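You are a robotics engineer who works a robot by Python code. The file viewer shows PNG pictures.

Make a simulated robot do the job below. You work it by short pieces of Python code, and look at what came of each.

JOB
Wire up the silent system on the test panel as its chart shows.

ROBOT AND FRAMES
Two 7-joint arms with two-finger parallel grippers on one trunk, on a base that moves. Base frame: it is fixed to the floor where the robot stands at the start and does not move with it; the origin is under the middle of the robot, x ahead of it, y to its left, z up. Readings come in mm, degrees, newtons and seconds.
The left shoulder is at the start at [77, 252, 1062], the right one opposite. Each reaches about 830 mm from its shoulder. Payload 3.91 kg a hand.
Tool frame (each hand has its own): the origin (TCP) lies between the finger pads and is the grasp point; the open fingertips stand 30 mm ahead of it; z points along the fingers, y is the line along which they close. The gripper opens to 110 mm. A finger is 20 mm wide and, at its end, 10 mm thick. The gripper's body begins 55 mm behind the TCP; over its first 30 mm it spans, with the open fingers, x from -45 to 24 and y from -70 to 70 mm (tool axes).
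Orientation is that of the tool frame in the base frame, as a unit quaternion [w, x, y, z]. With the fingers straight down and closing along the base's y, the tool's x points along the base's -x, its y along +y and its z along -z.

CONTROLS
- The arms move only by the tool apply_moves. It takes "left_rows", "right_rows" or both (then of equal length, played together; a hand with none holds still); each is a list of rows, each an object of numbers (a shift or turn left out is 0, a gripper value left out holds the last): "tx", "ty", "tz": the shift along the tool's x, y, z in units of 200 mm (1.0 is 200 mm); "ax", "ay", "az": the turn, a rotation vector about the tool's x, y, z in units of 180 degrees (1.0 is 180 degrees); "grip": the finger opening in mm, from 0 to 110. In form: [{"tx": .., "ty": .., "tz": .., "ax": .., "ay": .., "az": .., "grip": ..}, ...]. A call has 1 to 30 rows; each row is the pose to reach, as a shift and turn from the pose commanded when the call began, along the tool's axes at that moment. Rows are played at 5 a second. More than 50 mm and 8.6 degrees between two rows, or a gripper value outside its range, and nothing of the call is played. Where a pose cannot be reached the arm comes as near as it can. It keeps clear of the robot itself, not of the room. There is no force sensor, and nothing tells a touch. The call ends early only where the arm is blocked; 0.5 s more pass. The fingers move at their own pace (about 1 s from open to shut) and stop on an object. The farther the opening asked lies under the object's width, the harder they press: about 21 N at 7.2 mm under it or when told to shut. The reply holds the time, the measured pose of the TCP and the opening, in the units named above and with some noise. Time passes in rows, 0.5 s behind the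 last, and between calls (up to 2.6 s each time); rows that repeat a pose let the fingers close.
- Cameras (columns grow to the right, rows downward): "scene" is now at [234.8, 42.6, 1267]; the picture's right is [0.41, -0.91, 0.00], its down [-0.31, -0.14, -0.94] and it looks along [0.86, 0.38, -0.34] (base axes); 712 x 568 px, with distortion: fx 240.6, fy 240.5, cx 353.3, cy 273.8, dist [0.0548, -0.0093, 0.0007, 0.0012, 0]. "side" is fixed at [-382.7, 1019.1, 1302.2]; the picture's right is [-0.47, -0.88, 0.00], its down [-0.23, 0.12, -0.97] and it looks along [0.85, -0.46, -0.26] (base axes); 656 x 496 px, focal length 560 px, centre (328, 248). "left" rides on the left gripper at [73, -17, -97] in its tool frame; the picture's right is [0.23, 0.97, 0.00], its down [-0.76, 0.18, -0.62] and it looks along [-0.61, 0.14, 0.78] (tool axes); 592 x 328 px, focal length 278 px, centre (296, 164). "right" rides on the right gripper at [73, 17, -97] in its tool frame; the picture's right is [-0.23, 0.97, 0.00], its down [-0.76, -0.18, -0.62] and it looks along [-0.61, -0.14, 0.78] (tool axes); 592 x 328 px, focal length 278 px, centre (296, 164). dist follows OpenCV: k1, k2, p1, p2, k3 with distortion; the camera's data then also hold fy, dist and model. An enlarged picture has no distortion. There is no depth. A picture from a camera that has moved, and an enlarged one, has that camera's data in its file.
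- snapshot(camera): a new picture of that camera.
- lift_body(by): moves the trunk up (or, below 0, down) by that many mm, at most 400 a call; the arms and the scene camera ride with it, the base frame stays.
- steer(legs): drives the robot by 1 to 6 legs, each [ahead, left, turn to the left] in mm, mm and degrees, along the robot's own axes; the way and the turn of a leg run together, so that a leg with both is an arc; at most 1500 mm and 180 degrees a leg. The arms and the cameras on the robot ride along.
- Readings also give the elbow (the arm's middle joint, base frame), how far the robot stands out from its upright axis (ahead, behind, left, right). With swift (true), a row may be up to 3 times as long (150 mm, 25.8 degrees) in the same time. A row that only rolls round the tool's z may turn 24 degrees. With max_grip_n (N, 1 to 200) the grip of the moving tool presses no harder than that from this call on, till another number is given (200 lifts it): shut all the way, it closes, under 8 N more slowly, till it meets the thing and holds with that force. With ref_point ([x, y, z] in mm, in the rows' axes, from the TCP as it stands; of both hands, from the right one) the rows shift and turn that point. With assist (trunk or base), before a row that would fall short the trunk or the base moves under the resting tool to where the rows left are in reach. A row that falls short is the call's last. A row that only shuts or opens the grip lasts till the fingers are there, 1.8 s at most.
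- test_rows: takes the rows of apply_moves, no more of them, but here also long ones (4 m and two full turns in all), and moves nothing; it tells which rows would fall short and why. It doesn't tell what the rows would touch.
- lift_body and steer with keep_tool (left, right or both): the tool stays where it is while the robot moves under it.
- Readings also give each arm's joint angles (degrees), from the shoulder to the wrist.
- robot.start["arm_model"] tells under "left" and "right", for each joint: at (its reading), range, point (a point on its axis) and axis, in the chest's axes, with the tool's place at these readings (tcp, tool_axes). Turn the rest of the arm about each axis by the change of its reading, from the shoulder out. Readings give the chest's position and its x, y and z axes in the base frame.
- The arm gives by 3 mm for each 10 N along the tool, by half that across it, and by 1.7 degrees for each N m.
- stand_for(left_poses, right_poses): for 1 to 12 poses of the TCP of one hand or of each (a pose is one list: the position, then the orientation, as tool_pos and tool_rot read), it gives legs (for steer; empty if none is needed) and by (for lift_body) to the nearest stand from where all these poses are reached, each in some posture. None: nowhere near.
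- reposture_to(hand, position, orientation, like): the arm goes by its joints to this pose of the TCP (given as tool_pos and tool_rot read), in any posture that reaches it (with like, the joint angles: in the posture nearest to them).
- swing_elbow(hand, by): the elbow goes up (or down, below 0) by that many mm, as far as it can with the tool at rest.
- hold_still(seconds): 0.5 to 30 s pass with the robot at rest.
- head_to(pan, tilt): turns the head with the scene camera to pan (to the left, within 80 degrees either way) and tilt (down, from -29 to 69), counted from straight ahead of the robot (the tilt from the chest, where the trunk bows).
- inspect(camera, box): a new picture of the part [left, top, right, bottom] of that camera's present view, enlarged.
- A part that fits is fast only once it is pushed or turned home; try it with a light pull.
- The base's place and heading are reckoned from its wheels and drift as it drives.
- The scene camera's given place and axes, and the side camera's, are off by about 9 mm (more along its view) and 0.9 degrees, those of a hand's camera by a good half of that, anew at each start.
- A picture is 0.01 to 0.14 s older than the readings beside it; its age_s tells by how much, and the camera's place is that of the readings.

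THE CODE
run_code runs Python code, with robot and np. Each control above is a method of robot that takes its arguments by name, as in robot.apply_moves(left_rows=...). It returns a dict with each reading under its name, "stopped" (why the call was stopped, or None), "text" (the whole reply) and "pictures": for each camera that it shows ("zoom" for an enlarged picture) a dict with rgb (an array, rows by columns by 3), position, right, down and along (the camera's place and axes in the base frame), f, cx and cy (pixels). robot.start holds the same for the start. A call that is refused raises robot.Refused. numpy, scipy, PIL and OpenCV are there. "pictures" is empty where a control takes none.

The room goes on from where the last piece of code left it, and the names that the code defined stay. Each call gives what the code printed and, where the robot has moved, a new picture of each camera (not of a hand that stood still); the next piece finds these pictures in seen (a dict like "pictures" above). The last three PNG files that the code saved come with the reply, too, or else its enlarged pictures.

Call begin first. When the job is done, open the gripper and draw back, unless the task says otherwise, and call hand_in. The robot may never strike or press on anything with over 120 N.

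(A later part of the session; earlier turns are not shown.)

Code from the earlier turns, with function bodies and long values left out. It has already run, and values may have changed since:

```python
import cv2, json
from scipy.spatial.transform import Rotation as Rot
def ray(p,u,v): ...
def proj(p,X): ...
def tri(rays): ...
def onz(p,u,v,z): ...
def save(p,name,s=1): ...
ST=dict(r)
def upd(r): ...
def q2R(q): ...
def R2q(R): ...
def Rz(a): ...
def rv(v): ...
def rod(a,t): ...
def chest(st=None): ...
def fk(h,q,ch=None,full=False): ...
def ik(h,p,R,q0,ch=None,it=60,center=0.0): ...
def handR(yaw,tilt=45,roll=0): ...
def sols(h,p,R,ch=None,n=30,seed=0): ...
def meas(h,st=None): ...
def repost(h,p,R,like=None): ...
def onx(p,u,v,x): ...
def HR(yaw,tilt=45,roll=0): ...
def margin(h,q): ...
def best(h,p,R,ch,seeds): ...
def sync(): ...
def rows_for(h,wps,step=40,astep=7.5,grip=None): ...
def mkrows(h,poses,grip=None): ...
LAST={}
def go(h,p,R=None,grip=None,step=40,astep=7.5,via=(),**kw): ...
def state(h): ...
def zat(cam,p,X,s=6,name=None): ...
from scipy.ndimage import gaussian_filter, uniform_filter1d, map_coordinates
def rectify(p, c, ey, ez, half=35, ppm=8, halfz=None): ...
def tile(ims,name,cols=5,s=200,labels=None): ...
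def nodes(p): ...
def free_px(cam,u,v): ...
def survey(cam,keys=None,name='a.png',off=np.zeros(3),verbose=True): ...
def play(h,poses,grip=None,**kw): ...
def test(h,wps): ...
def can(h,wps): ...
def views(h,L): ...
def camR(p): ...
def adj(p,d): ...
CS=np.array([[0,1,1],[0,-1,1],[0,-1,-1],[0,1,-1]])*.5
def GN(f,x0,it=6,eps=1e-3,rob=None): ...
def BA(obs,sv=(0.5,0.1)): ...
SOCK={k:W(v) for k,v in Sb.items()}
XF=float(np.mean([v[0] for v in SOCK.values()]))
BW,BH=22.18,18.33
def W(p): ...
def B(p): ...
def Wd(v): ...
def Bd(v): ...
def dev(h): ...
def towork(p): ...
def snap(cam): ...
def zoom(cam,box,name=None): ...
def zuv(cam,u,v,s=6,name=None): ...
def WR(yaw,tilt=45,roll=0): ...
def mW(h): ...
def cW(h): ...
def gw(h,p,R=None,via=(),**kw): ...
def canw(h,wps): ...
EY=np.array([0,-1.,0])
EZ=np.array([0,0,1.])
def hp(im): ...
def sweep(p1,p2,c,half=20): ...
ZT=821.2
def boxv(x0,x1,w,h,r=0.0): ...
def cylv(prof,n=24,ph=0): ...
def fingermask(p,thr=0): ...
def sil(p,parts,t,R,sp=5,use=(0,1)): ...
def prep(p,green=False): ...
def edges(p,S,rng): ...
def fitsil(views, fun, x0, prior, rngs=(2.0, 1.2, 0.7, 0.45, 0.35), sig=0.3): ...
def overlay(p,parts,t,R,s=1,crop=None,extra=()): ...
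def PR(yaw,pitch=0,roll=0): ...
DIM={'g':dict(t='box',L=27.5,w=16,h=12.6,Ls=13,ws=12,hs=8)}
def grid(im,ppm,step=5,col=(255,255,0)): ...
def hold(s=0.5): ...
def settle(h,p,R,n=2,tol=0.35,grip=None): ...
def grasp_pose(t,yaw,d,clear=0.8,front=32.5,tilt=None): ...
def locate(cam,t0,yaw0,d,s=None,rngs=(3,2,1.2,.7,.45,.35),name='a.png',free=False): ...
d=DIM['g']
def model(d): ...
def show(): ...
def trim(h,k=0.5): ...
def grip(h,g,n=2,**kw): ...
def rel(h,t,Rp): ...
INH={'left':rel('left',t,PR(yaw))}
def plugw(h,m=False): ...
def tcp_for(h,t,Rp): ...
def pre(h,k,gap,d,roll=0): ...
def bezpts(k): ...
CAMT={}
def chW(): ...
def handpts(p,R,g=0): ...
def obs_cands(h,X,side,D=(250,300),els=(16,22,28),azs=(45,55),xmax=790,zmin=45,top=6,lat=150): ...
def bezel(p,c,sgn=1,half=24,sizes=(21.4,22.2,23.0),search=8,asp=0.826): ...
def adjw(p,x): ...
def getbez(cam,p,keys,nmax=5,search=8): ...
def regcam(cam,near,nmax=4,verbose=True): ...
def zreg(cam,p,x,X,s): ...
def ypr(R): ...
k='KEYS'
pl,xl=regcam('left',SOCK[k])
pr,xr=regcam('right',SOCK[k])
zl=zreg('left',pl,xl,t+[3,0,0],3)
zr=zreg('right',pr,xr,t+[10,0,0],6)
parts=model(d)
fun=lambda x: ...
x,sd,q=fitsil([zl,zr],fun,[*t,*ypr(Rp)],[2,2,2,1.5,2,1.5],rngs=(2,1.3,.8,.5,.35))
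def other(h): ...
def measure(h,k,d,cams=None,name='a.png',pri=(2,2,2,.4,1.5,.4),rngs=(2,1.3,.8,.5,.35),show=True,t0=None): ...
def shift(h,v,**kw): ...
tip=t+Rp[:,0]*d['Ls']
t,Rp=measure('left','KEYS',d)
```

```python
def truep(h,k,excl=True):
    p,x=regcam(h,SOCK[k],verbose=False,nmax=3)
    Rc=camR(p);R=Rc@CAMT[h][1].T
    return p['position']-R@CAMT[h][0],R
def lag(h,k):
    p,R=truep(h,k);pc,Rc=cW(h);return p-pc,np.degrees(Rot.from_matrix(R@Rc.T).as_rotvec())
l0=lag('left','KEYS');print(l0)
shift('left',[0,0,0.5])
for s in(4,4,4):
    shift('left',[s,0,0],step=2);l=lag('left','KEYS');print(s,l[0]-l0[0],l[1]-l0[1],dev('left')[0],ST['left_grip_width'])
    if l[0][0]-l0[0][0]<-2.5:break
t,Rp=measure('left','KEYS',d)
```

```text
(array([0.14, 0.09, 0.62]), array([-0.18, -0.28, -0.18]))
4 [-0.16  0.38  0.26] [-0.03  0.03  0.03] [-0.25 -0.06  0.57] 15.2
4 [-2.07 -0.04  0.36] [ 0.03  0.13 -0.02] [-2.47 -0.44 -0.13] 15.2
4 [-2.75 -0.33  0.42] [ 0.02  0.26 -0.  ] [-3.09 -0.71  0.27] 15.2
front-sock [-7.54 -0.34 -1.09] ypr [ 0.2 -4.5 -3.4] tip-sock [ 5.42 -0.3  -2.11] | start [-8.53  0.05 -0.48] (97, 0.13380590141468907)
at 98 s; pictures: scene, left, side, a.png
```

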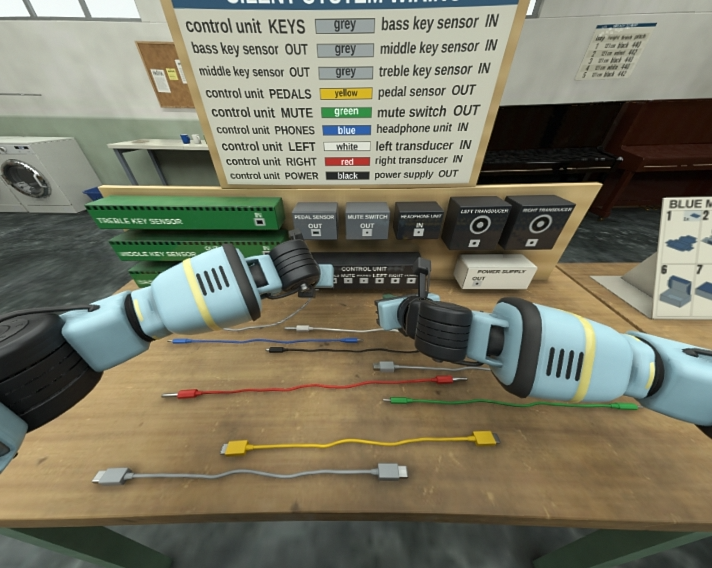

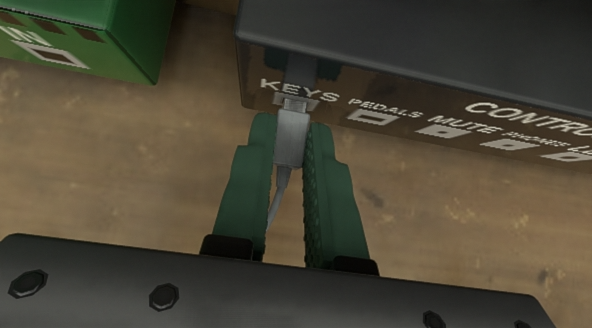

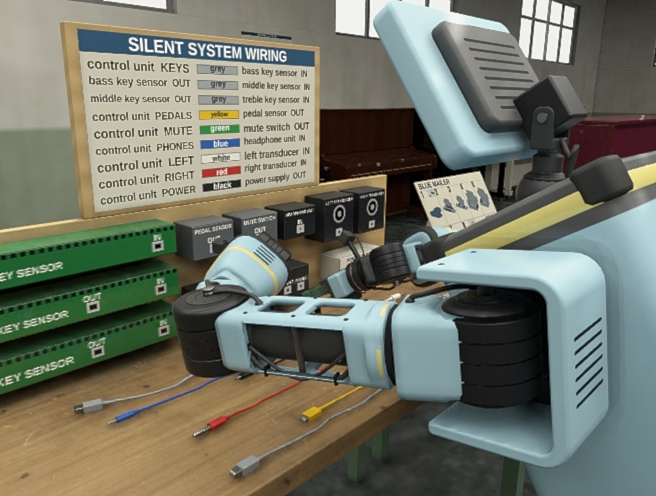

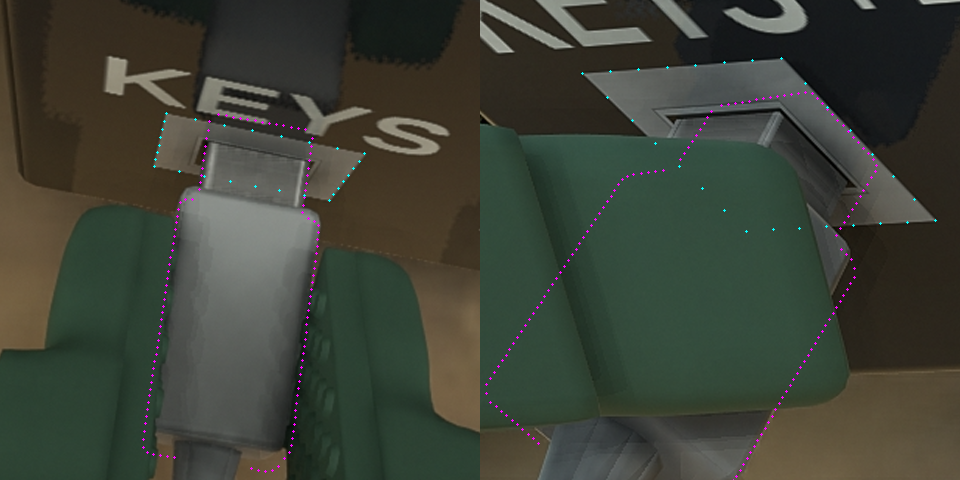

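```python
def front(h,k):
    p,R=truep(h,k);return p+R@INH[h][0]-SOCK[k],p-cW(h)[0]
for s in(3,3,2,2,2):
    shift('left',[s,0,0],step=1.5);f,l=front('left','KEYS');print(s,'front',f,'lag',l-l0[0],ST['left_grip_width'])
    if l[0]-l0[0][0]<-6:break
def look(h,k,name='a.png',cams=None):
    ims=[]
    for c in cams or (h,other(h)):
        p=snap(c);X=SOCK[k]-[14,0,0];dd=np.linalg.norm(X-p['position']);z=zat(c,p,X,float(np.clip(dd/52,2.5,6)));ims.append(cv2.resize(z['rgb'],(592,328)) if c!='scene' else z['rgb'][120:448,60:652])
    tile(ims,name,len(ims),592)
look('left','KEYS')
```

```text
3 front [-5.02  0.46 -0.69] lag [-4.4  -0.32  0.35] 15.2
3 front [-1.27  0.52 -0.74] lag [-3.65 -0.25  0.3 ] 15.2
2 front [-0.2   0.46 -0.63] lag [-4.54 -0.44  0.47] 15.2
2 front [-0.15  0.44 -0.61] lag [-6.44 -0.48  0.57] 15.2
at 100 s; pictures: scene, left, side, a.png
```

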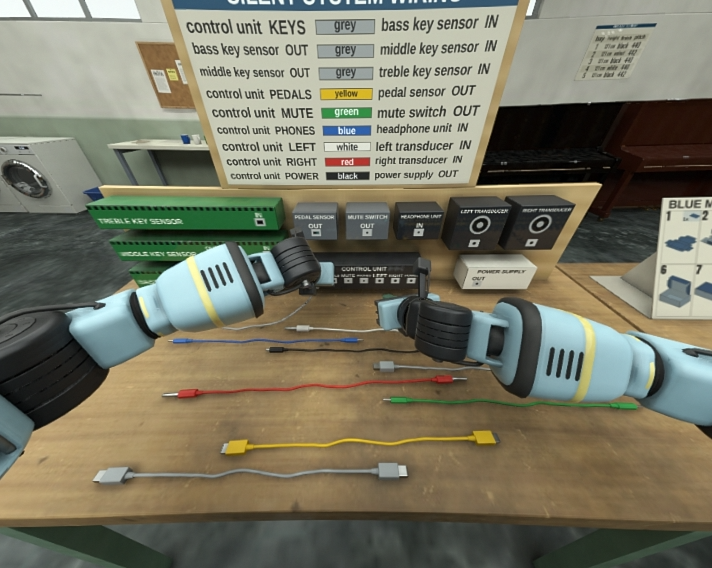

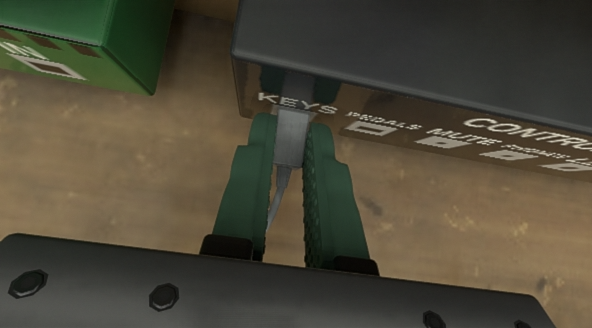

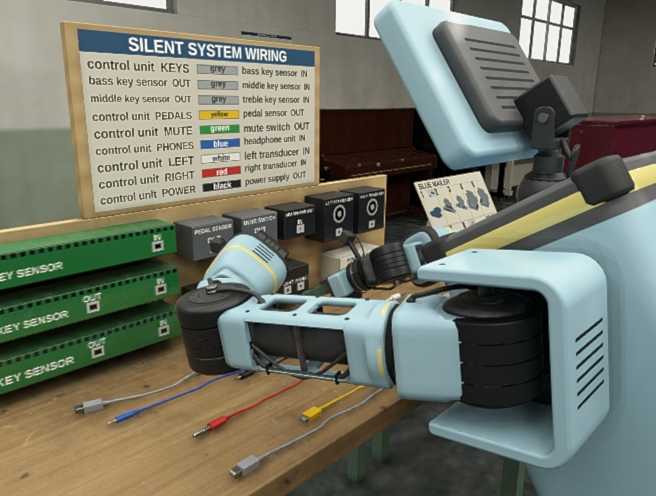

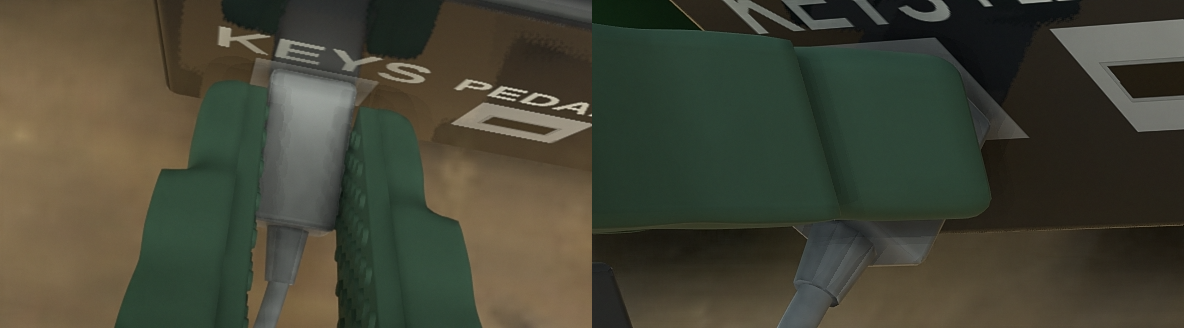

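```python
shift('left',[-6.4,0,0],step=3);print(front('left','KEYS'))
shift('left',[-1.3,0,0]);print('pull',front('left','KEYS'))
shift('left',[1.8,0,0]);print(front('left','KEYS'))
grip('left',26,3)
shift('left',[-12,0,14],step=10);shift('left',[-25,0,30],step=20);state('left')
look('left','KEYS')
```

```text
(array([-0.08,  0.34, -0.91]), array([-0.15, -0.43,  0.43]))
pull (array([-0.11,  0.36, -0.91]), array([ 1.01, -0.36,  0.26]))
(array([-0.12,  0.37, -0.9 ]), array([-0.78, -0.34,  0.31]))
left W [798.2 466.2 935.9] dev [ 0.2 -0.  -0.9] [-0.22 -0.1  -0.04] g 25.9 q [ 116   26  -81   91 -136   77   66] elb [ 497.  729. 1036.] chest z 1074.9 t 105.3
at 105 s; pictures: scene, left, side, a.png
```

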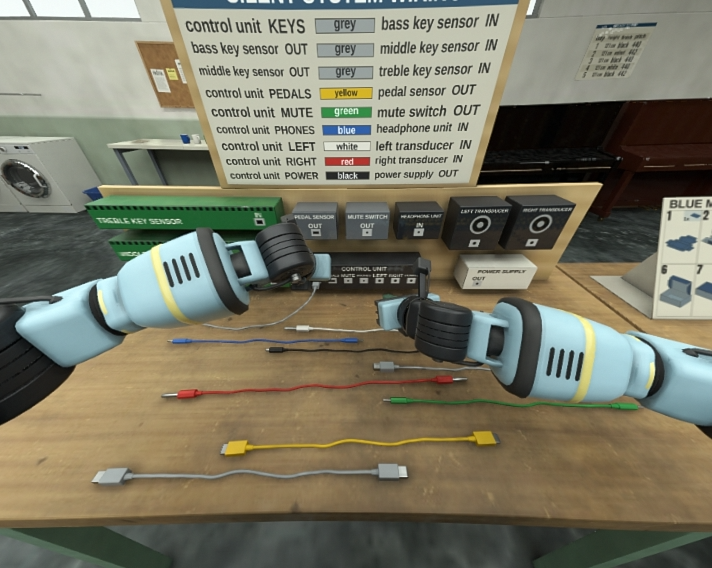

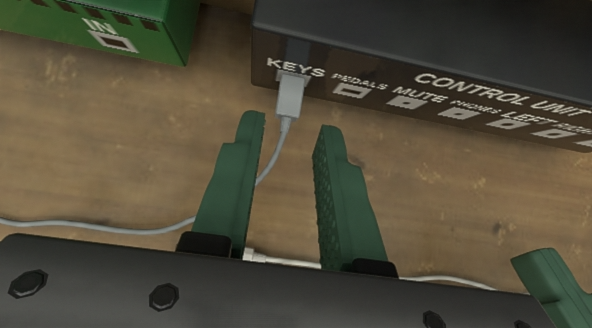

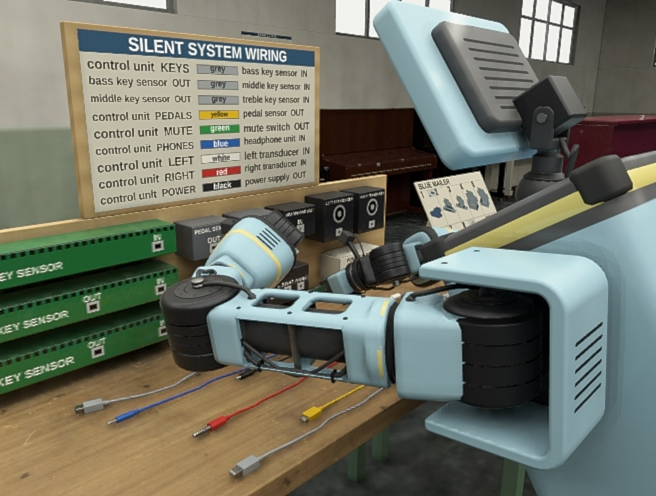

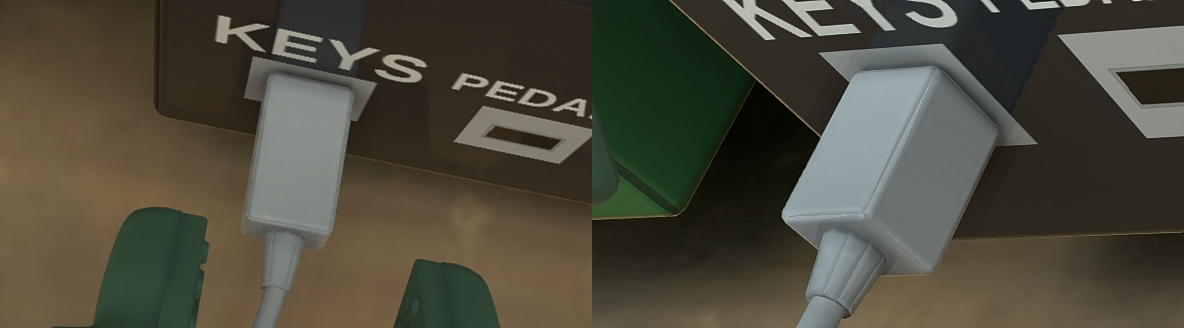

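```python
PARK={'right':([640,20,1030],WR(0)),'left':([640,720,1030],WR(0))}
def park(h,**kw):
    p,R=cW(h);gw(h,*PARK[h],via=[(p+[-25,0,max(0,min(60,1000-p[2]))],R)],**kw)
park('right')
gw('left',[720,620,1000],WR(30),via=[([750,480,980],WR(0))],grip=40);state('left')
t=np.array([777,800,827.5]);p,R=grasp_pose(t,90,d)
print(canw('left',[(p+[-40,-40,120],WR(60)),(p+[0,0,40],R),(p,R)]))
pl=snap('left');z=zat('left',pl,t,2.5,'a.png')
```

```text
left W [719.9 621.  999.9] dev [-0.1  1.  -0.1] [-0.14 -0.25 -0.01] g 39.8 q [ 121   43  -77  109 -133  102   86] elb [ 449.  815. 1069.] chest z 1075.2 t 109.5
True
at 109 s; pictures: scene, right, left, side, a.png
```

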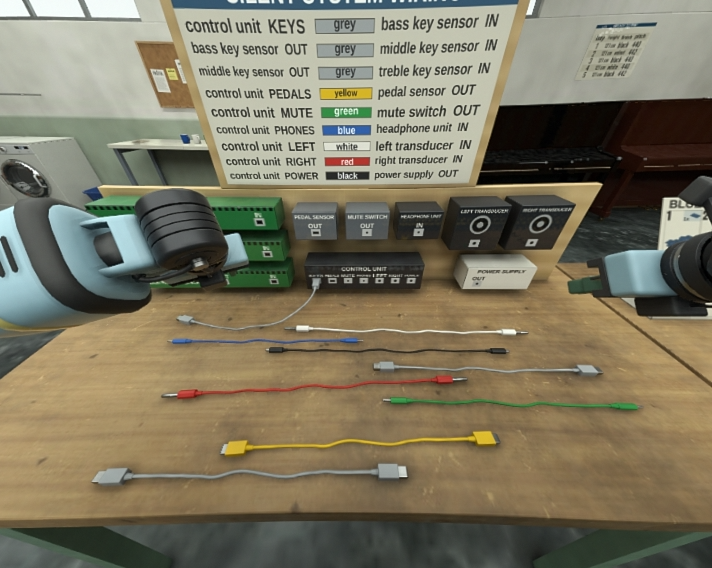

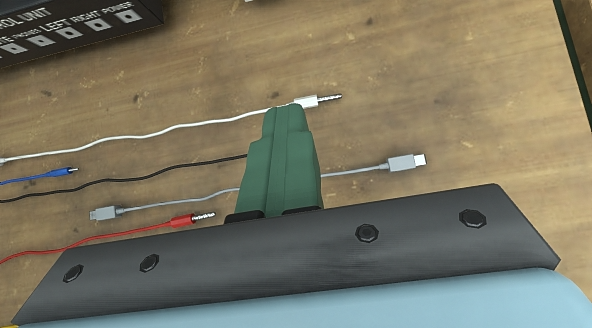

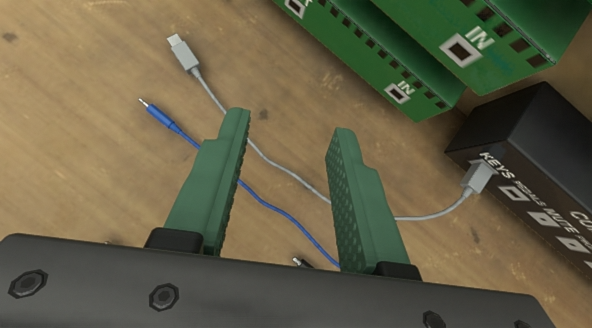

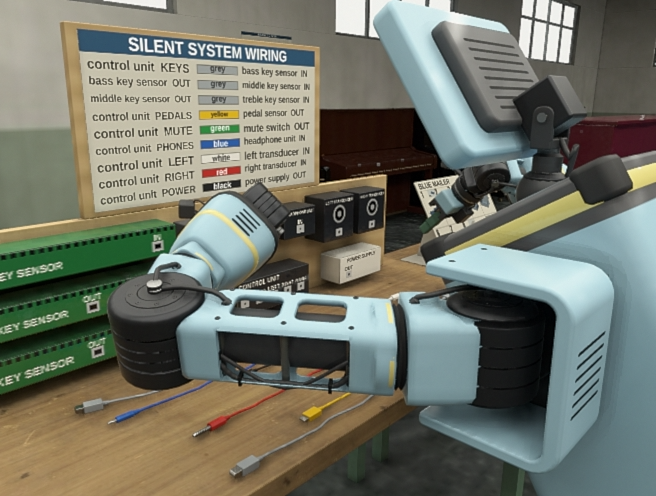

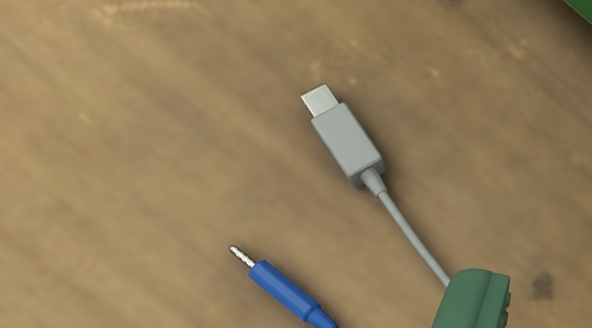

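```python
def click(p,fuv,ruv,d,top=True):
    zz=ZT+d['h']*(1 if top else .5);a=onz(p,*fuv,zz);b=onz(p,*ruv,zz);v=a-b
    return np.array([a[0],a[1],ZT+d['h']/2]),float(np.degrees(np.arctan2(v[1],v[0])))
def hover(h,t,yaw,d,via=None,op=None,up=35):
    p,R=grasp_pose(t,yaw,d);wps=(via or [])+[(p+[0,0,up+45],R),(p+[0,0,up],R)]
    if not canw(h,wps):raise RuntimeError('unreachable')
    gw(h,*wps[-2],via=wps[:-2],grip=op or d['w']+20,step=35);gw(h,*wps[-1],step=15);trim(h);state(h)
    return locate(h,t,yaw,d,rngs=(2.5,1.6,1,.6,.4))[:2]
t,yaw=click(z,(327,110),(366,168),d);print(t,yaw)
t,yaw,_=locate('left',t,yaw,d,name=None,rngs=(2,1.2,.7,.45))
t,yaw=hover('left',t,yaw,d)
```

```text
[774.86 780.21 827.5 ] 73.0049645639286
plug [775.  780.3 827.5  72.7   0.   -0. ] (173, 0.02442614183132892)
left W [766.9 750.2 884. ] dev [ 0.8  0.5 -0.6] [ 0.04 -0.02 -0.03] g 36.0 q [ 118   38  -91   78 -135  102  108] elb [ 469.  792. 1041.] chest z 1071.6 t 112.1
plug [774.3 780.2 827.5  73.   -0.   -0. ] (162, 0.0950473707401513)
at 112 s; pictures: scene, left, side, a.png
```

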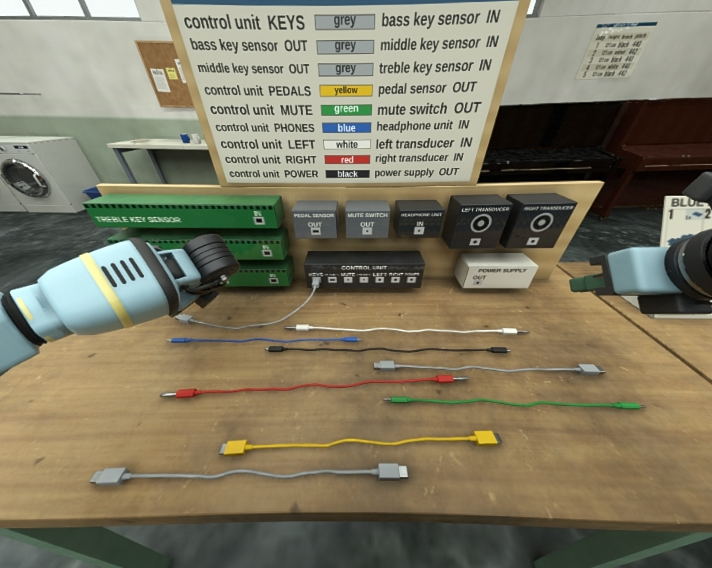

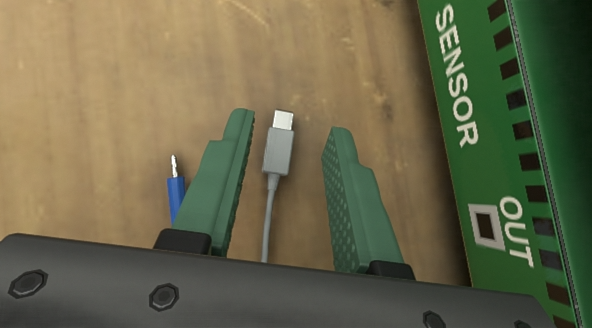

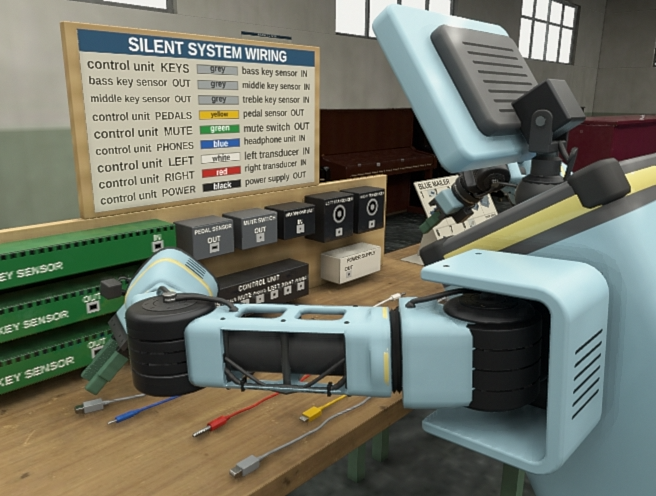

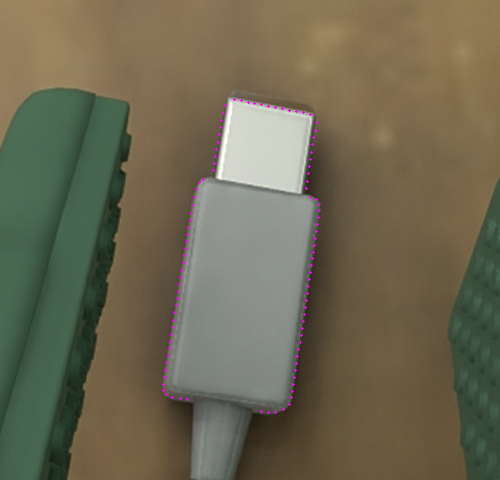

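```python
def pick(h,t,yaw,d,op=None,clear=1.0,lift=45,front=32.5):
    p,R=grasp_pose(t,yaw,d,clear=clear,front=front)
    gw(h,p+[0,0,10],R,grip=op or d['w']+14,step=15);gw(h,p,R,step=4);print('down dev',dev(h)[0].round(1))
    grip(h,0,3);INH[h]=rel(h,t,PR(yaw));INH[h][0][1]=0
    gw(h,p+[0,0,lift],R,step=15);state(h)
def carry(h,k,d,vias,gap=14,roll=0,**kw):
    wps=[tcp_for(h,v[:3],PR(*v[3:])) for v in vias]+[pre(h,k,gap+28,d,roll),pre(h,k,gap,d,roll)]
    if not canw(h,wps):raise RuntimeError('unreachable')
    gw(h,*wps[-2],via=wps[:-2],step=20,astep=5);gw(h,*wps[-1],step=10);trim(h);state(h)
def observe(h,k,side,pick=0,**kw):
    C=obs_cands(h,SOCK[k]-[12,0,0],side,**kw)
    for c in C[:3]:print(round(c[0],1),c[1],c[3].round(0),c[4])
    for c in C[pick:]:
        wps=[(c[1]+[-35,-side*30,45],c[2]),(c[1],c[2])]
        if canw(h,wps):
            gw(h,*wps[-1],via=wps[:-1],grip=0,step=35);state(h);return True
    print('no observer pose');return False
pick('left',t,yaw,d)
carry('left','BIN',d,[[780,700,885,45],[795,620,880,10]])
observe('right','BIN',1,D=(280,330,380),els=(20,24,28,32),azs=(48,55,62))
hold();t,Rp=measure('left','BIN',d)
```

```text
down dev [ 0.1 -0.8 -2.1]
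left W [764.6 749.3 895. ] dev [-0.2  0.1 -0.5] [-0.02 -0.08 -0.38] g 15.0 q [ 119   39  -90   78 -135  104  108] elb [ 469.  793. 1045.] chest z 1071.6 t 115.9
left W [807.4 578.7 892.9] dev [-0.1 -0.2  0.2] [-0.05 -0.    0.01] g 15.0 q [ 120   41  -92   93 -132   62   64] elb [ 461.  805. 1047.] chest z 1071.2 t 120.5
12.5 [732.34 419.71 952.03] [ 105.   18.  -71.   99. -141.   56.   77.] (330, 32, 62, 22, 55, 30, 250, 45)
12.1 [742.28 395.1  934.98] [ 109.   20.  -77.   99. -143.   61.   71.] (330, 32, 62, 22, 55, 15, 185, 42)
11.9 [709.39 391.15 925.38] [ 127.    7.  -99.   98. -142.   87.   99.] (330, 32, 48, -2, 55, 0, 72, 66)
right W [732.5 419.6 951. ] dev [ 0.1 -0.1 -1. ] [-0.01 -0.06  0.03] g 0.0 q [ 110   20  -78   98 -140   52   82] elb [ 511.   19. 1002.] chest z 1072.4 t 123.5
front-sock [-27.29  -0.5   -0.78] ypr [-0.7 -4.4 -0.5] tip-sock [-14.33  -0.66  -1.77] | start [-27.87  -0.63   0.07] (81, 0.0686561750606345)
at 124 s; pictures: scene, right, left, side, a.png
```

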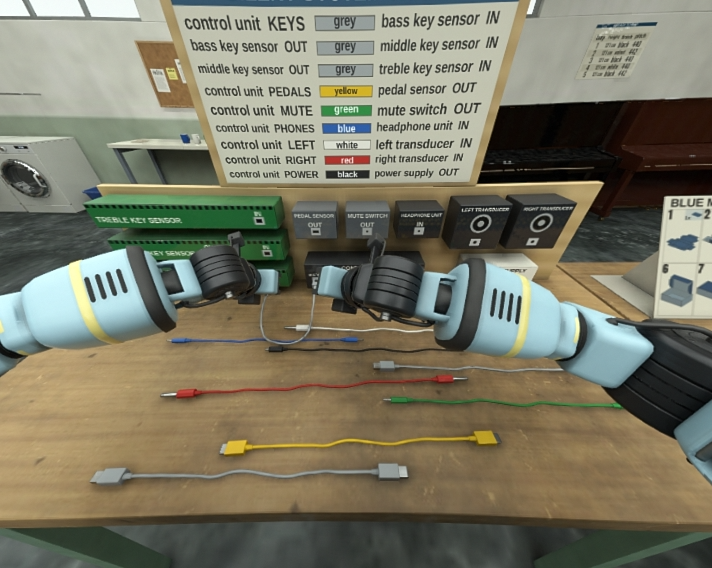

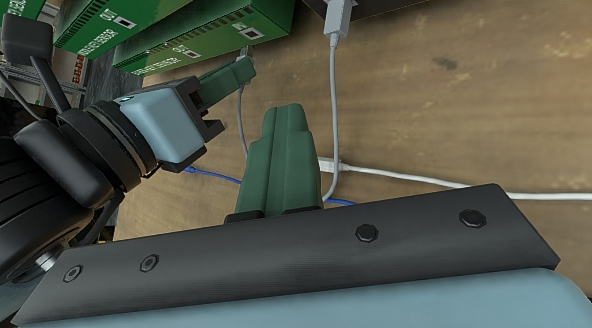

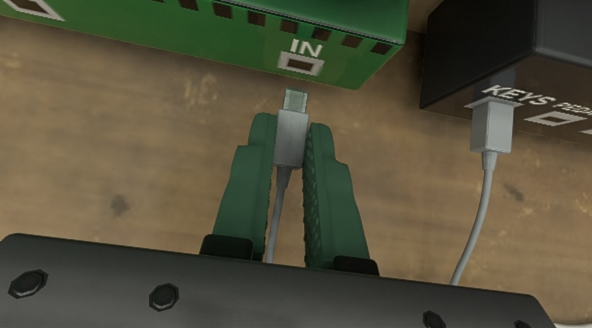

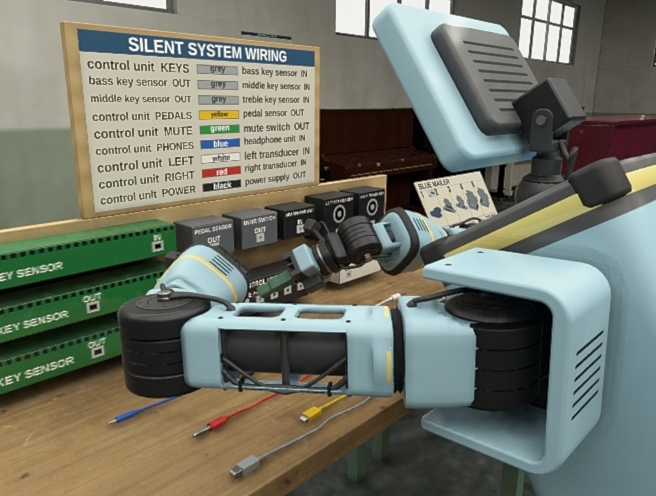

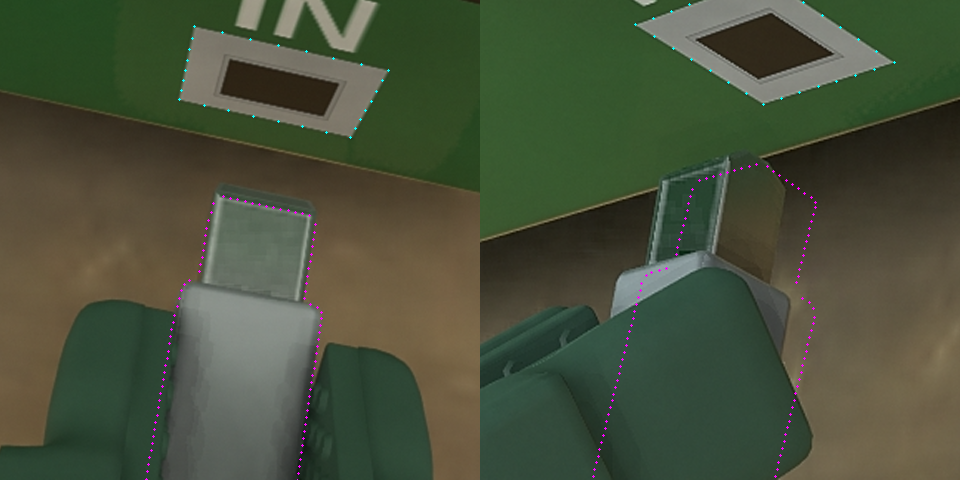

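```python
def fmask(z,p,R,g,grow=0.8):
    m=np.zeros(z['rgb'].shape[:2],np.uint8)
    for s in(-1,1):
        for (y1,z0,z1) in((11,3,30),(17,-45,4.5)):
            V=np.array([[x,s*y,zz] for x in(-10-grow,10+grow) for y in(g/2+0.2,g/2+y1+grow) for zz in(z0,z1+grow)])@R.T+p
            # a finger only hides the plug if it is on the camera's side, or the camera looks along the gap
            side=s*((z['position']-p)@R[:,1])
            if side<-60:continue
            cv2.fillConvexPoly(m,cv2.convexHull(np.round(proj(z,V)).astype(np.int32)),1)
    return m>0
def escore(z,parts,t,R):
    k=z['f']/((t-z['position'])@z['along']);S,_=sil(z,parts,t,R,sp=max(3,.6*k));q=S[:,4:6];n=S[:,6:8]
    H,Wd_=z['rgb'].shape[:2];zz=np.clip(q.astype(int),0,[Wd_-1,H-1]);ok=~z['_m'][zz[:,1],zz[:,0]]
    if ok.sum()<5:return 0
    q=q[ok];n=n[ok];P=[np.stack([map_coordinates(z['_g'][...,c],[(q+n*o)[:,1]-.5,(q+n*o)[:,0]-.5],order=1,mode='nearest') for c in range(3)],-1) for o in(-2,2)]
    return float(np.mean(np.sqrt(np.minimum(np.linalg.norm(P[0]-P[1],axis=1),25))))
def measure(h,k,d,cams=None,name='a.png',pitch=1.2,span=5,dz=None):
    cams=cams or [h,other(h)];Z=[];parts=model(d)
    for c in cams:
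        p,x=regcam(c,SOCK[k],verbose=False)
        if c==h:
            Rh=camR(p)@CAMT[h][1].T;ph=p['position']-Rh@CAMT[h][0];t=ph+Rh@INH[h][0];Rp=Rh@INH[h][1]
        dd=np.linalg.norm(t-p['position']);z=zreg(c,p,x,t+Rp[:,0]*d['Ls']*.6,float(np.clip(dd/50,2.5,6)))
        prep(z);z['_m']=fmask(z,ph,Rh,ST[h+'_grip_width']);Z.append(z)
    a0=ypr(Rp);ts=t.copy();r=t+Rp[:,0]*d['Ls']*.5-Z[0]['position'];r/=np.linalg.norm(r)
    e1=np.cross(r,Rp[:,0]);e1/=np.linalg.norm(e1);e2=np.cross(e1,r)
    G=[(escore(Z[0],parts,t+a*e1+b*e2,Rp),a,b) for a in np.arange(-1.5,1.6,.3) for b in np.arange(-2.4,2.5,.3)];_,a,b=max(G);t=t+a*e1+b*e2
    if len(Z)>1:
        G=[(sum(escore(z,parts,t+s*r,Rp) for z in Z[1:]),s) for s in np.arange(-span,span+.1,.25)];sc_,s=max(G)
        if dz is not None:s=dz/r[2]
        t=t+s*r
    fun=lambda x:(parts,[(x[:3],PR(*x[3:6]))]*len(Z))
    x,sd,q=fitsil(Z,fun,[*t,*a0],[1,1,1,.3,pitch,.2],rngs=(.7,.5,.35));R=PR(*x[3:6]);tip=x[:3]+R[:,0]*d['Ls']
    print('front',(x[:3]-SOCK[k]).round(2),'ypr',x[3:6].round(1),'TIP',(tip-SOCK[k]).round(2),'| start',(ts-SOCK[k]).round(2),q[0],round(q[1],2))
    if name:
        ims=[]
        for z in Z:
            kk=z['f']/np.linalg.norm(t-z['position'])
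            ims.append(overlay2(z,parts,x[:3],R,8/kk,x[:3]+R[:,0]*d['Ls']*.6,[(bezpts(k),(0,255,255))]))
        tile(ims,name,len(ims),480)
    LAST['Z']=Z;LAST['hand']=(ph,Rh)
    return x[:3],R
def overlay2(p,parts,t,R,s,c,extra=(),crop=(480,420)):
    im=cv2.resize(p['rgb'],None,fx=s,fy=s,interpolation=cv2.INTER_CUBIC)
    mean=im.mean()
    if mean<80: im=(255*(im/255.)**0.75).astype(np.uint8)
    S,_=sil(p,parts,t,R,sp=7/s);H,Wd_=p['rgb'].shape[:2]
    for q in S[:,4:6]:
        zz=np.clip(q.astype(int),0,[Wd_-1,H-1])
        if '_m' in p and p['_m'][zz[1],zz[0]]:continue
        cv2.circle(im,(int(q[0]*s),int(q[1]*s)),1,(255,0,255),-1)
    for X,col in extra:
        for q in proj(p,np.atleast_2d(X)): cv2.circle(im,(int(q[0]*s),int(q[1]*s)),1,col,-1)
    c=proj(p,c)*s;w,h=crop;x=int(np.clip(c[0]-w/2,0,max(0,im.shape[1]-w)));y=int(np.clip(c[1]-h/2,0,max(0,im.shape[0]-h)))
    o=np.zeros((h,w,3),np.uint8);c=im[y:y+h,x:x+w];o[:c.shape[0],:c.shape[1]]=c;return o
t,Rp=measure('left','BIN',d)
```

```text
front [-28.56  -0.14   2.32] ypr [-0.1 -0.4 -0.2] TIP [-15.56  -0.17   2.24] | start [-27.74   0.29   1.01] 114 0.05
at 124 s; pictures: a.png
```

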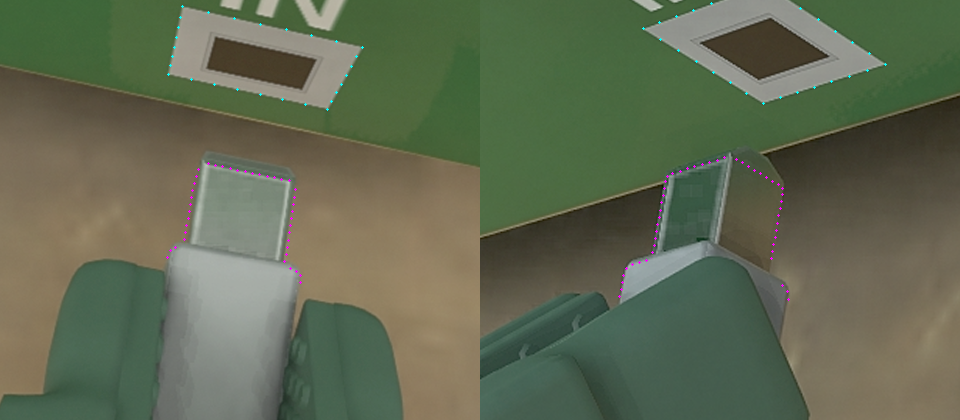

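```python
def adopt(h,t,Rp):
    ph,Rh=LAST['hand'];INH[h]=(Rh.T@(t-ph),Rh.T@Rp)
def align(h,k,d,t,Rp,gap=3.5,n=3,tol=0.35,roll=0,cams=None,rot=True):
    adopt(h,t,Rp)
    for i in range(n):
        tip=t+Rp[:,0]*d['Ls'];e=SOCK[k]-[gap,0,0]-tip
        if i>0 and np.abs(e[1:]).max()<tol:break
        pc,Rc=cW(h);dR=np.eye(3)
        if i==0 and rot:
            a=ypr(Rp);dR=PR(0,0,roll if d['t']=='box' else a[2])@Rp.T
        if i>0:e[0]=0;e*=0.85
        gw(h,tip+e+dR@(pc-tip),dR@Rc,step=5);hold()
        t,Rp=measure(h,k,d,cams=cams,span=1.5)
    return t,Rp
t,Rp=align('left','BIN',d,t,Rp)
```

```text
front [-15.99  -1.04  -0.29] ypr [-0.2  0.8 -0.4] TIP [-2.99 -1.08 -0.1 ] | start [-16.39  -1.07  -0.66] 115 0.04
front [-16.49   0.2   -0.31] ypr [-0.2  0.1 -0.4] TIP [-3.49  0.16 -0.3 ] | start [-16.57   0.26  -0.54] 111 0.13
at 126 s; pictures: scene, left, side, a.png
```

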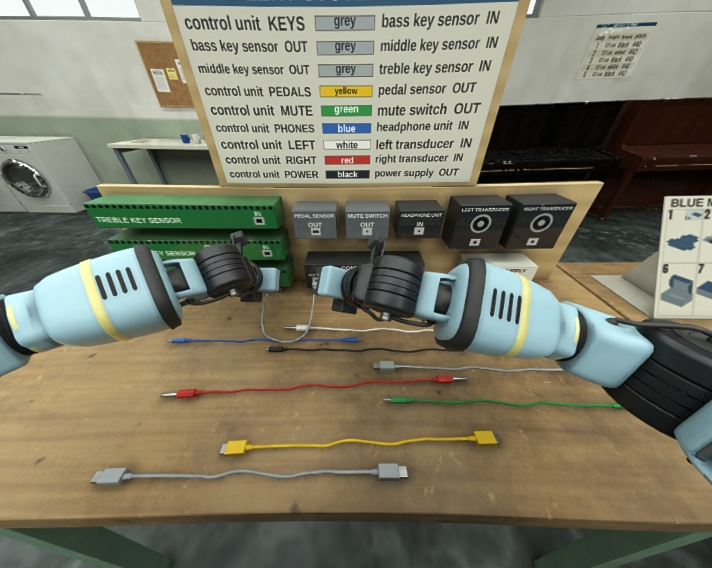

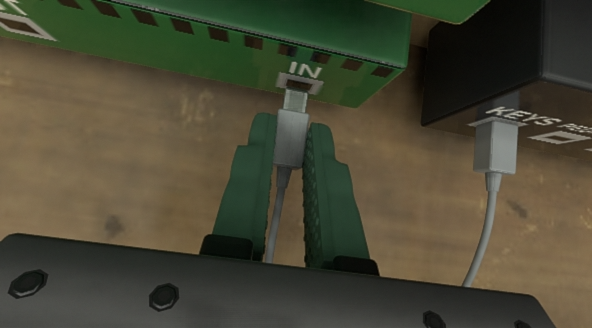

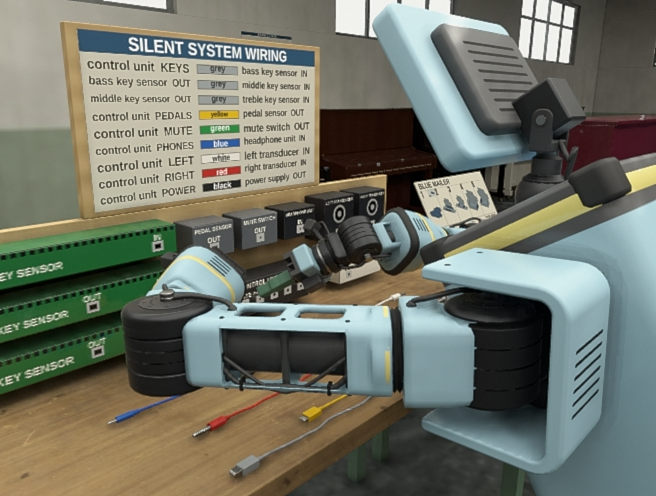

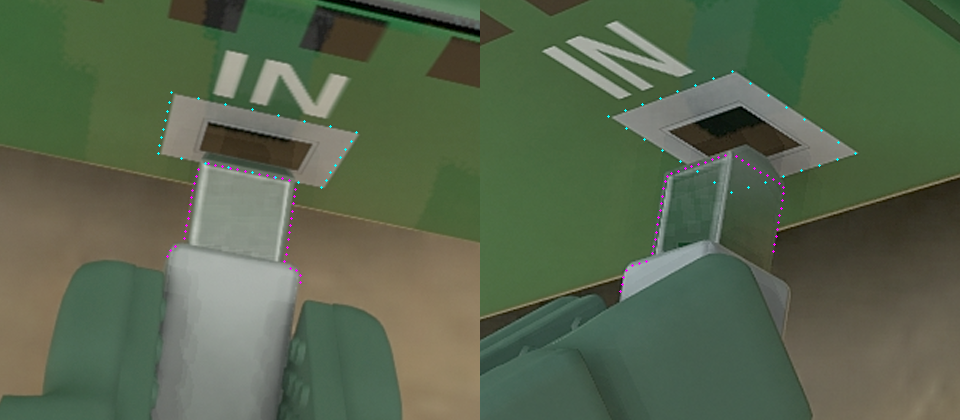

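```python
def hullmask(z,Vs,grow=0):
    m=np.zeros(z['rgb'].shape[:2],np.uint8)
    for V in Vs: cv2.fillConvexPoly(m,cv2.convexHull(np.round(proj(z,V)).astype(np.int32)),1)
    if grow>0: m=cv2.dilate(m,cv2.getStructuringElement(cv2.MORPH_ELLIPSE,(2*grow+1,2*grow+1)))
    return m>0
def regpart(z,k,mask,pri=1.0):
    c=SOCK[k]+CS*[0,BW,BH];P=[];Tg=[]
    for i in range(4):
        a,b=c[i],c[(i+1)%4]
        for s in np.linspace(.06,.94,22):P.append(a+(b-a)*s);Tg.append((b-a)/np.linalg.norm(b-a))
    P=np.array(P);Tg=np.array(Tg);g=gaussian_filter(z['rgb'].astype(float).min(2),1.0)*(-1 if k=='PSU' else 1)
    kk=z['f']/((SOCK[k]-z['position'])@z['along']);x=np.zeros(3);H,Wd_=g.shape
    for rg in(1.6,.9,.5,.35):
        q=proj(z,P-x);tg=proj(z,P-x+Tg*.1)-q;tg/=np.linalg.norm(tg,axis=1)[:,None];n=np.c_[tg[:,1],-tg[:,0]];n*=np.sign(((q-proj(z,SOCK[k]-x))*n).sum(1))[:,None]
        r=max(rg*kk,2.5);T=np.arange(-r-1,r+1.01,.25);xy=q[:,None]+n[:,None]*T[None,:,None]-.5
        V=map_coordinates(g,[xy[...,1],xy[...,0]],order=1,mode='nearest');G=V[:,:-8]-V[:,8:];T=T[4:-4]
        i=(G*np.exp(-.5*(T/r)**2)).argmax(1);e=q+n*T[i][:,None];zz=np.clip(e.astype(int),0,[Wd_-1,H-1])
        ok=(G[np.arange(len(i)),i]>4)&~mask[zz[:,1],zz[:,0]]&(e[:,0]>3)&(e[:,0]<Wd_-4)&(e[:,1]>3)&(e[:,1]<H-4)&(i>0)&(i<len(T)-1)
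        if ok.sum()<12:return z,np.zeros(3),0
        f=lambda x:np.r_[((proj(z,P[ok]-x)-e[ok])*n[ok]).sum(1)/kk/.25,x/pri]
        x,_=GN(f,x,it=6,rob=.4)
    return adjw(z,np.r_[x,0,0,0]),x,int(ok.sum())
def measure(h,k,d,cams=None,name='a.png',pitch=1.2,span=5,dz=None):
    cams=cams or [h,other(h)];Z=[];parts=model(d);info=[]
    for c in cams:
        p,x=regcam(c,SOCK[k],verbose=False)
        if c==h:
            Rh=camR(p)@CAMT[h][1].T;ph=p['position']-Rh@CAMT[h][0];t=ph+Rh@INH[h][0];Rp=Rh@INH[h][1]
        dd=np.linalg.norm(t-p['position']);tip=t+Rp[:,0]*d['Ls'];cen=(t+SOCK[k])/2 if SOCK[k][0]-t[0]<45 else t+Rp[:,0]*d['Ls']*.6
        z=zreg(c,p,x,cen,float(np.clip(dd/(52+max(0,SOCK[k][0]-t[0]-28)),2.2,6)))
        kk=z['f']/dd;ext=[np.r_[V,V+[d.get('ch',1),0,0]]@Rp.T+t for V in parts[:2]]
        z,xx,n=regpart(z,k,hullmask(z,ext,int(1.5*kk))|fmask(z,ph,Rh,ST[h+'_grip_width']),pri=.4 if np.any(x) else 1.0);info.append((xx.round(1).tolist(),n))
        if c==h: ph=ph+xx;t=t+xx
        prep(z);z['_m']=fmask(z,ph,Rh,ST[h+'_grip_width']);Z.append(z)
    a0=ypr(Rp);ts=t.copy();r=t+Rp[:,0]*d['Ls']*.5-Z[0]['position'];r/=np.linalg.norm(r)
    e1=np.cross(r,Rp[:,0]);e1/=np.linalg.norm(e1);e2=np.cross(e1,r)
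    if span>2:
        G=[(escore(Z[0],parts,t+a*e1+b*e2,Rp),a,b) for a in np.arange(-1.5,1.6,.3) for b in np.arange(-2.4,2.5,.3)];_,a,b=max(G);t=t+a*e1+b*e2
    if len(Z)>1:
        G=[(sum(escore(z,parts,t+s*r,Rp) for z in Z[1:]),s) for s in np.arange(-span,span+.1,.25)];sc_,s=max(G)
        if dz is not None:s=dz/r[2]
        t=t+s*r
    fun=lambda x:(parts,[(x[:3],PR(*x[3:6]))]*len(Z))
    x,sd,q=fitsil(Z,fun,[*t,*a0],[1,1,1,.3,pitch,.2],rngs=(.7,.5,.35));R=PR(*x[3:6]);tip=x[:3]+R[:,0]*d['Ls']
    print('front',(x[:3]-SOCK[k]).round(2),'ypr',x[3:6].round(1),'TIP',(tip-SOCK[k]).round(2),'| start',(ts-SOCK[k]).round(2),q[0],round(q[1],2),info)
    if name:
        ims=[]
        for z in Z:
            kk=z['f']/np.linalg.norm(t-z['position'])
            ims.append(overlay2(z,parts,x[:3],R,8/kk,x[:3]+R[:,0]*d['Ls']*.7,[(bezpts(k),(0,255,255))]))
        tile(ims,name,len(ims),480)
    LAST['Z']=Z;LAST['hand']=(ph,Rh)
    return x[:3],R
t,Rp=measure('left','BIN',d,span=1.5)
```

```text
front [-16.5    0.56  -0.19] ypr [-0.1  0.1 -0.4] TIP [-3.5   0.53 -0.17] | start [-16.51   0.59  -0.5 ] 110 0.11 [([0.1, 0.3, 0.0], 70), ([-0.1, 0.2, 0.3], 65)]
at 126 s; pictures: a.png
```

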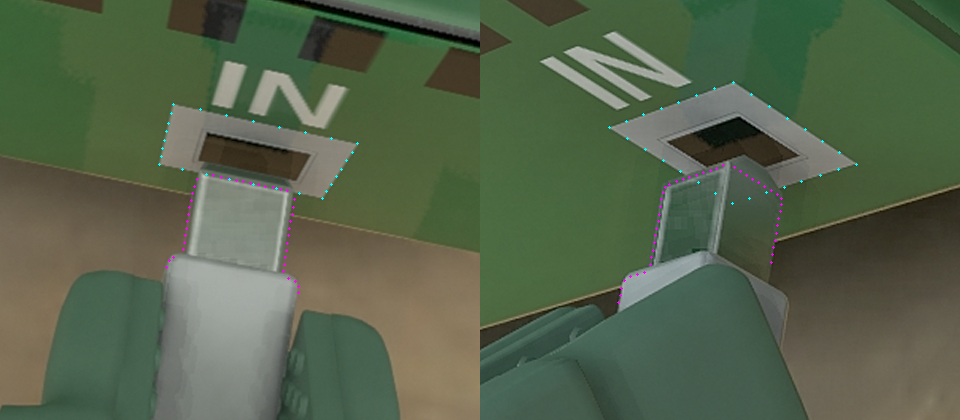

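```python
def front(h,k,d):
    p,x=regcam(h,SOCK[k],verbose=False,nmax=3)
    Rh=camR(p)@CAMT[h][1].T;ph=p['position']-Rh@CAMT[h][0];t=ph+Rh@INH[h][0];Rp=Rh@INH[h][1]
    z=zreg(h,p,x,SOCK[k]-[8,0,0],3.2);kk=z['f']/np.linalg.norm(t-z['position'])
    ext=[]
    for V in model(d)[:2]:
        V=np.r_[V,V+[d.get('ch',1),0,0]]@Rp.T+t;V[:,0]=np.minimum(V[:,0],XF);ext.append(V)
    z,xx,n=regpart(z,k,hullmask(z,ext,int(1.2*kk))|fmask(z,ph,Rh,ST[h+'_grip_width']),pri=.3 if np.any(x) else .7)
    LAST['zf']=z
    return t+xx-SOCK[k],ph+xx-cW(h)[0]
def insert(h,k,d,t,Rp,maxlag=7.0,seat=5.5):
    adopt(h,t,Rp);tip=t+Rp[:,0]*d['Ls'];e=SOCK[k]-tip;gap=e[0]
    f0,l0=front(h,k,d);LAST['l0']=l0
    shift(h,[gap-1,e[1],e[2]],step=1.5);shift(h,[3.2,0,0],step=1)
    f,l=front(h,k,d);l=l-l0;print('enter: front',f.round(1),'depth %.1f'%(f[0]+d['Ls']),'lag',l.round(1))
    if l[0]<-1.7:
        print('blocked at the face?');look(h,k);shift(h,[-5.5,0,0],step=2);return False
    for i in range(20):
        s=min(3.0,max(1.5,-f[0]-l[0]*0+0.5)) if f[0]>-8 else 4
        shift(h,[s,0,0],step=1.5);f,l=front(h,k,d);l=l-l0;print('  front',f.round(1),'lag',l.round(1),'dev',dev(h)[0].round(1),'g',ST[h+'_grip_width'])
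        if l[0]<-maxlag or (f[0]>-1 and l[0]<-seat) or f[0]>2.5:break
    LAST['lag']=l;look(h,k);return f[0]>-1
def release(h,k,d,back=(-37,0,44),name='a.png',cams=None):
    l=LAST['lag'];shift(h,[l[0],0,0],step=3);f1,_=front(h,k,d)
    shift(h,[-1.3,0,0]);f2,l2=front(h,k,d);print('pull: moved %.2f with lag %.1f'%(f2[0]-f1[0],(l2-LAST['l0'])[0]))
    shift(h,[3.3,0,0]);shift(h,[-1.8,0,0])
    grip(h,d['w']+8,3);b=np.array(back,float)
    gw(h,cW(h)[0]+b,via=[(cW(h)[0]+[-10,0,14],cW(h)[1])],step=10);look(h,k,name,cams)
print(insert('left','BIN',d,t,Rp))
```

```text
enter: front [-11.1  -0.4  -0. ] depth 1.9 lag [-0.3 -0.5  0. ]
  front [-7.9 -0.4  0. ] lag [-1.1 -0.4  0.1] dev [-2.8  1.1 -0.5] g 15.0
  front [-6.5 -0.3  0.3] lag [-2.6 -0.4  0.4] dev [-3.3  0.8 -1.9] g 15.0
left no bezel
  front [-5.1 -0.3  0.3] lag [-4.  -0.4  0.7] dev [-5.5 -0.5  0. ] g 15.0
left no bezel
  front [-1.6 -0.4  0.2] lag [-3.6 -0.4  0.5] dev [-4.1 -0.2  0.2] g 15.0
left no bezel
  front [-0.8 -0.3  0.4] lag [-4.9 -0.4  0.8] dev [-5.6 -0.1  0.6] g 15.0
left no bezel
  front [-0.7 -0.4 -0. ] lag [-6.1 -0.5  0.5] dev [-7.  -0.1  0.8] g 15.0
True
at 132 s; pictures: scene, left, side, a.png
```

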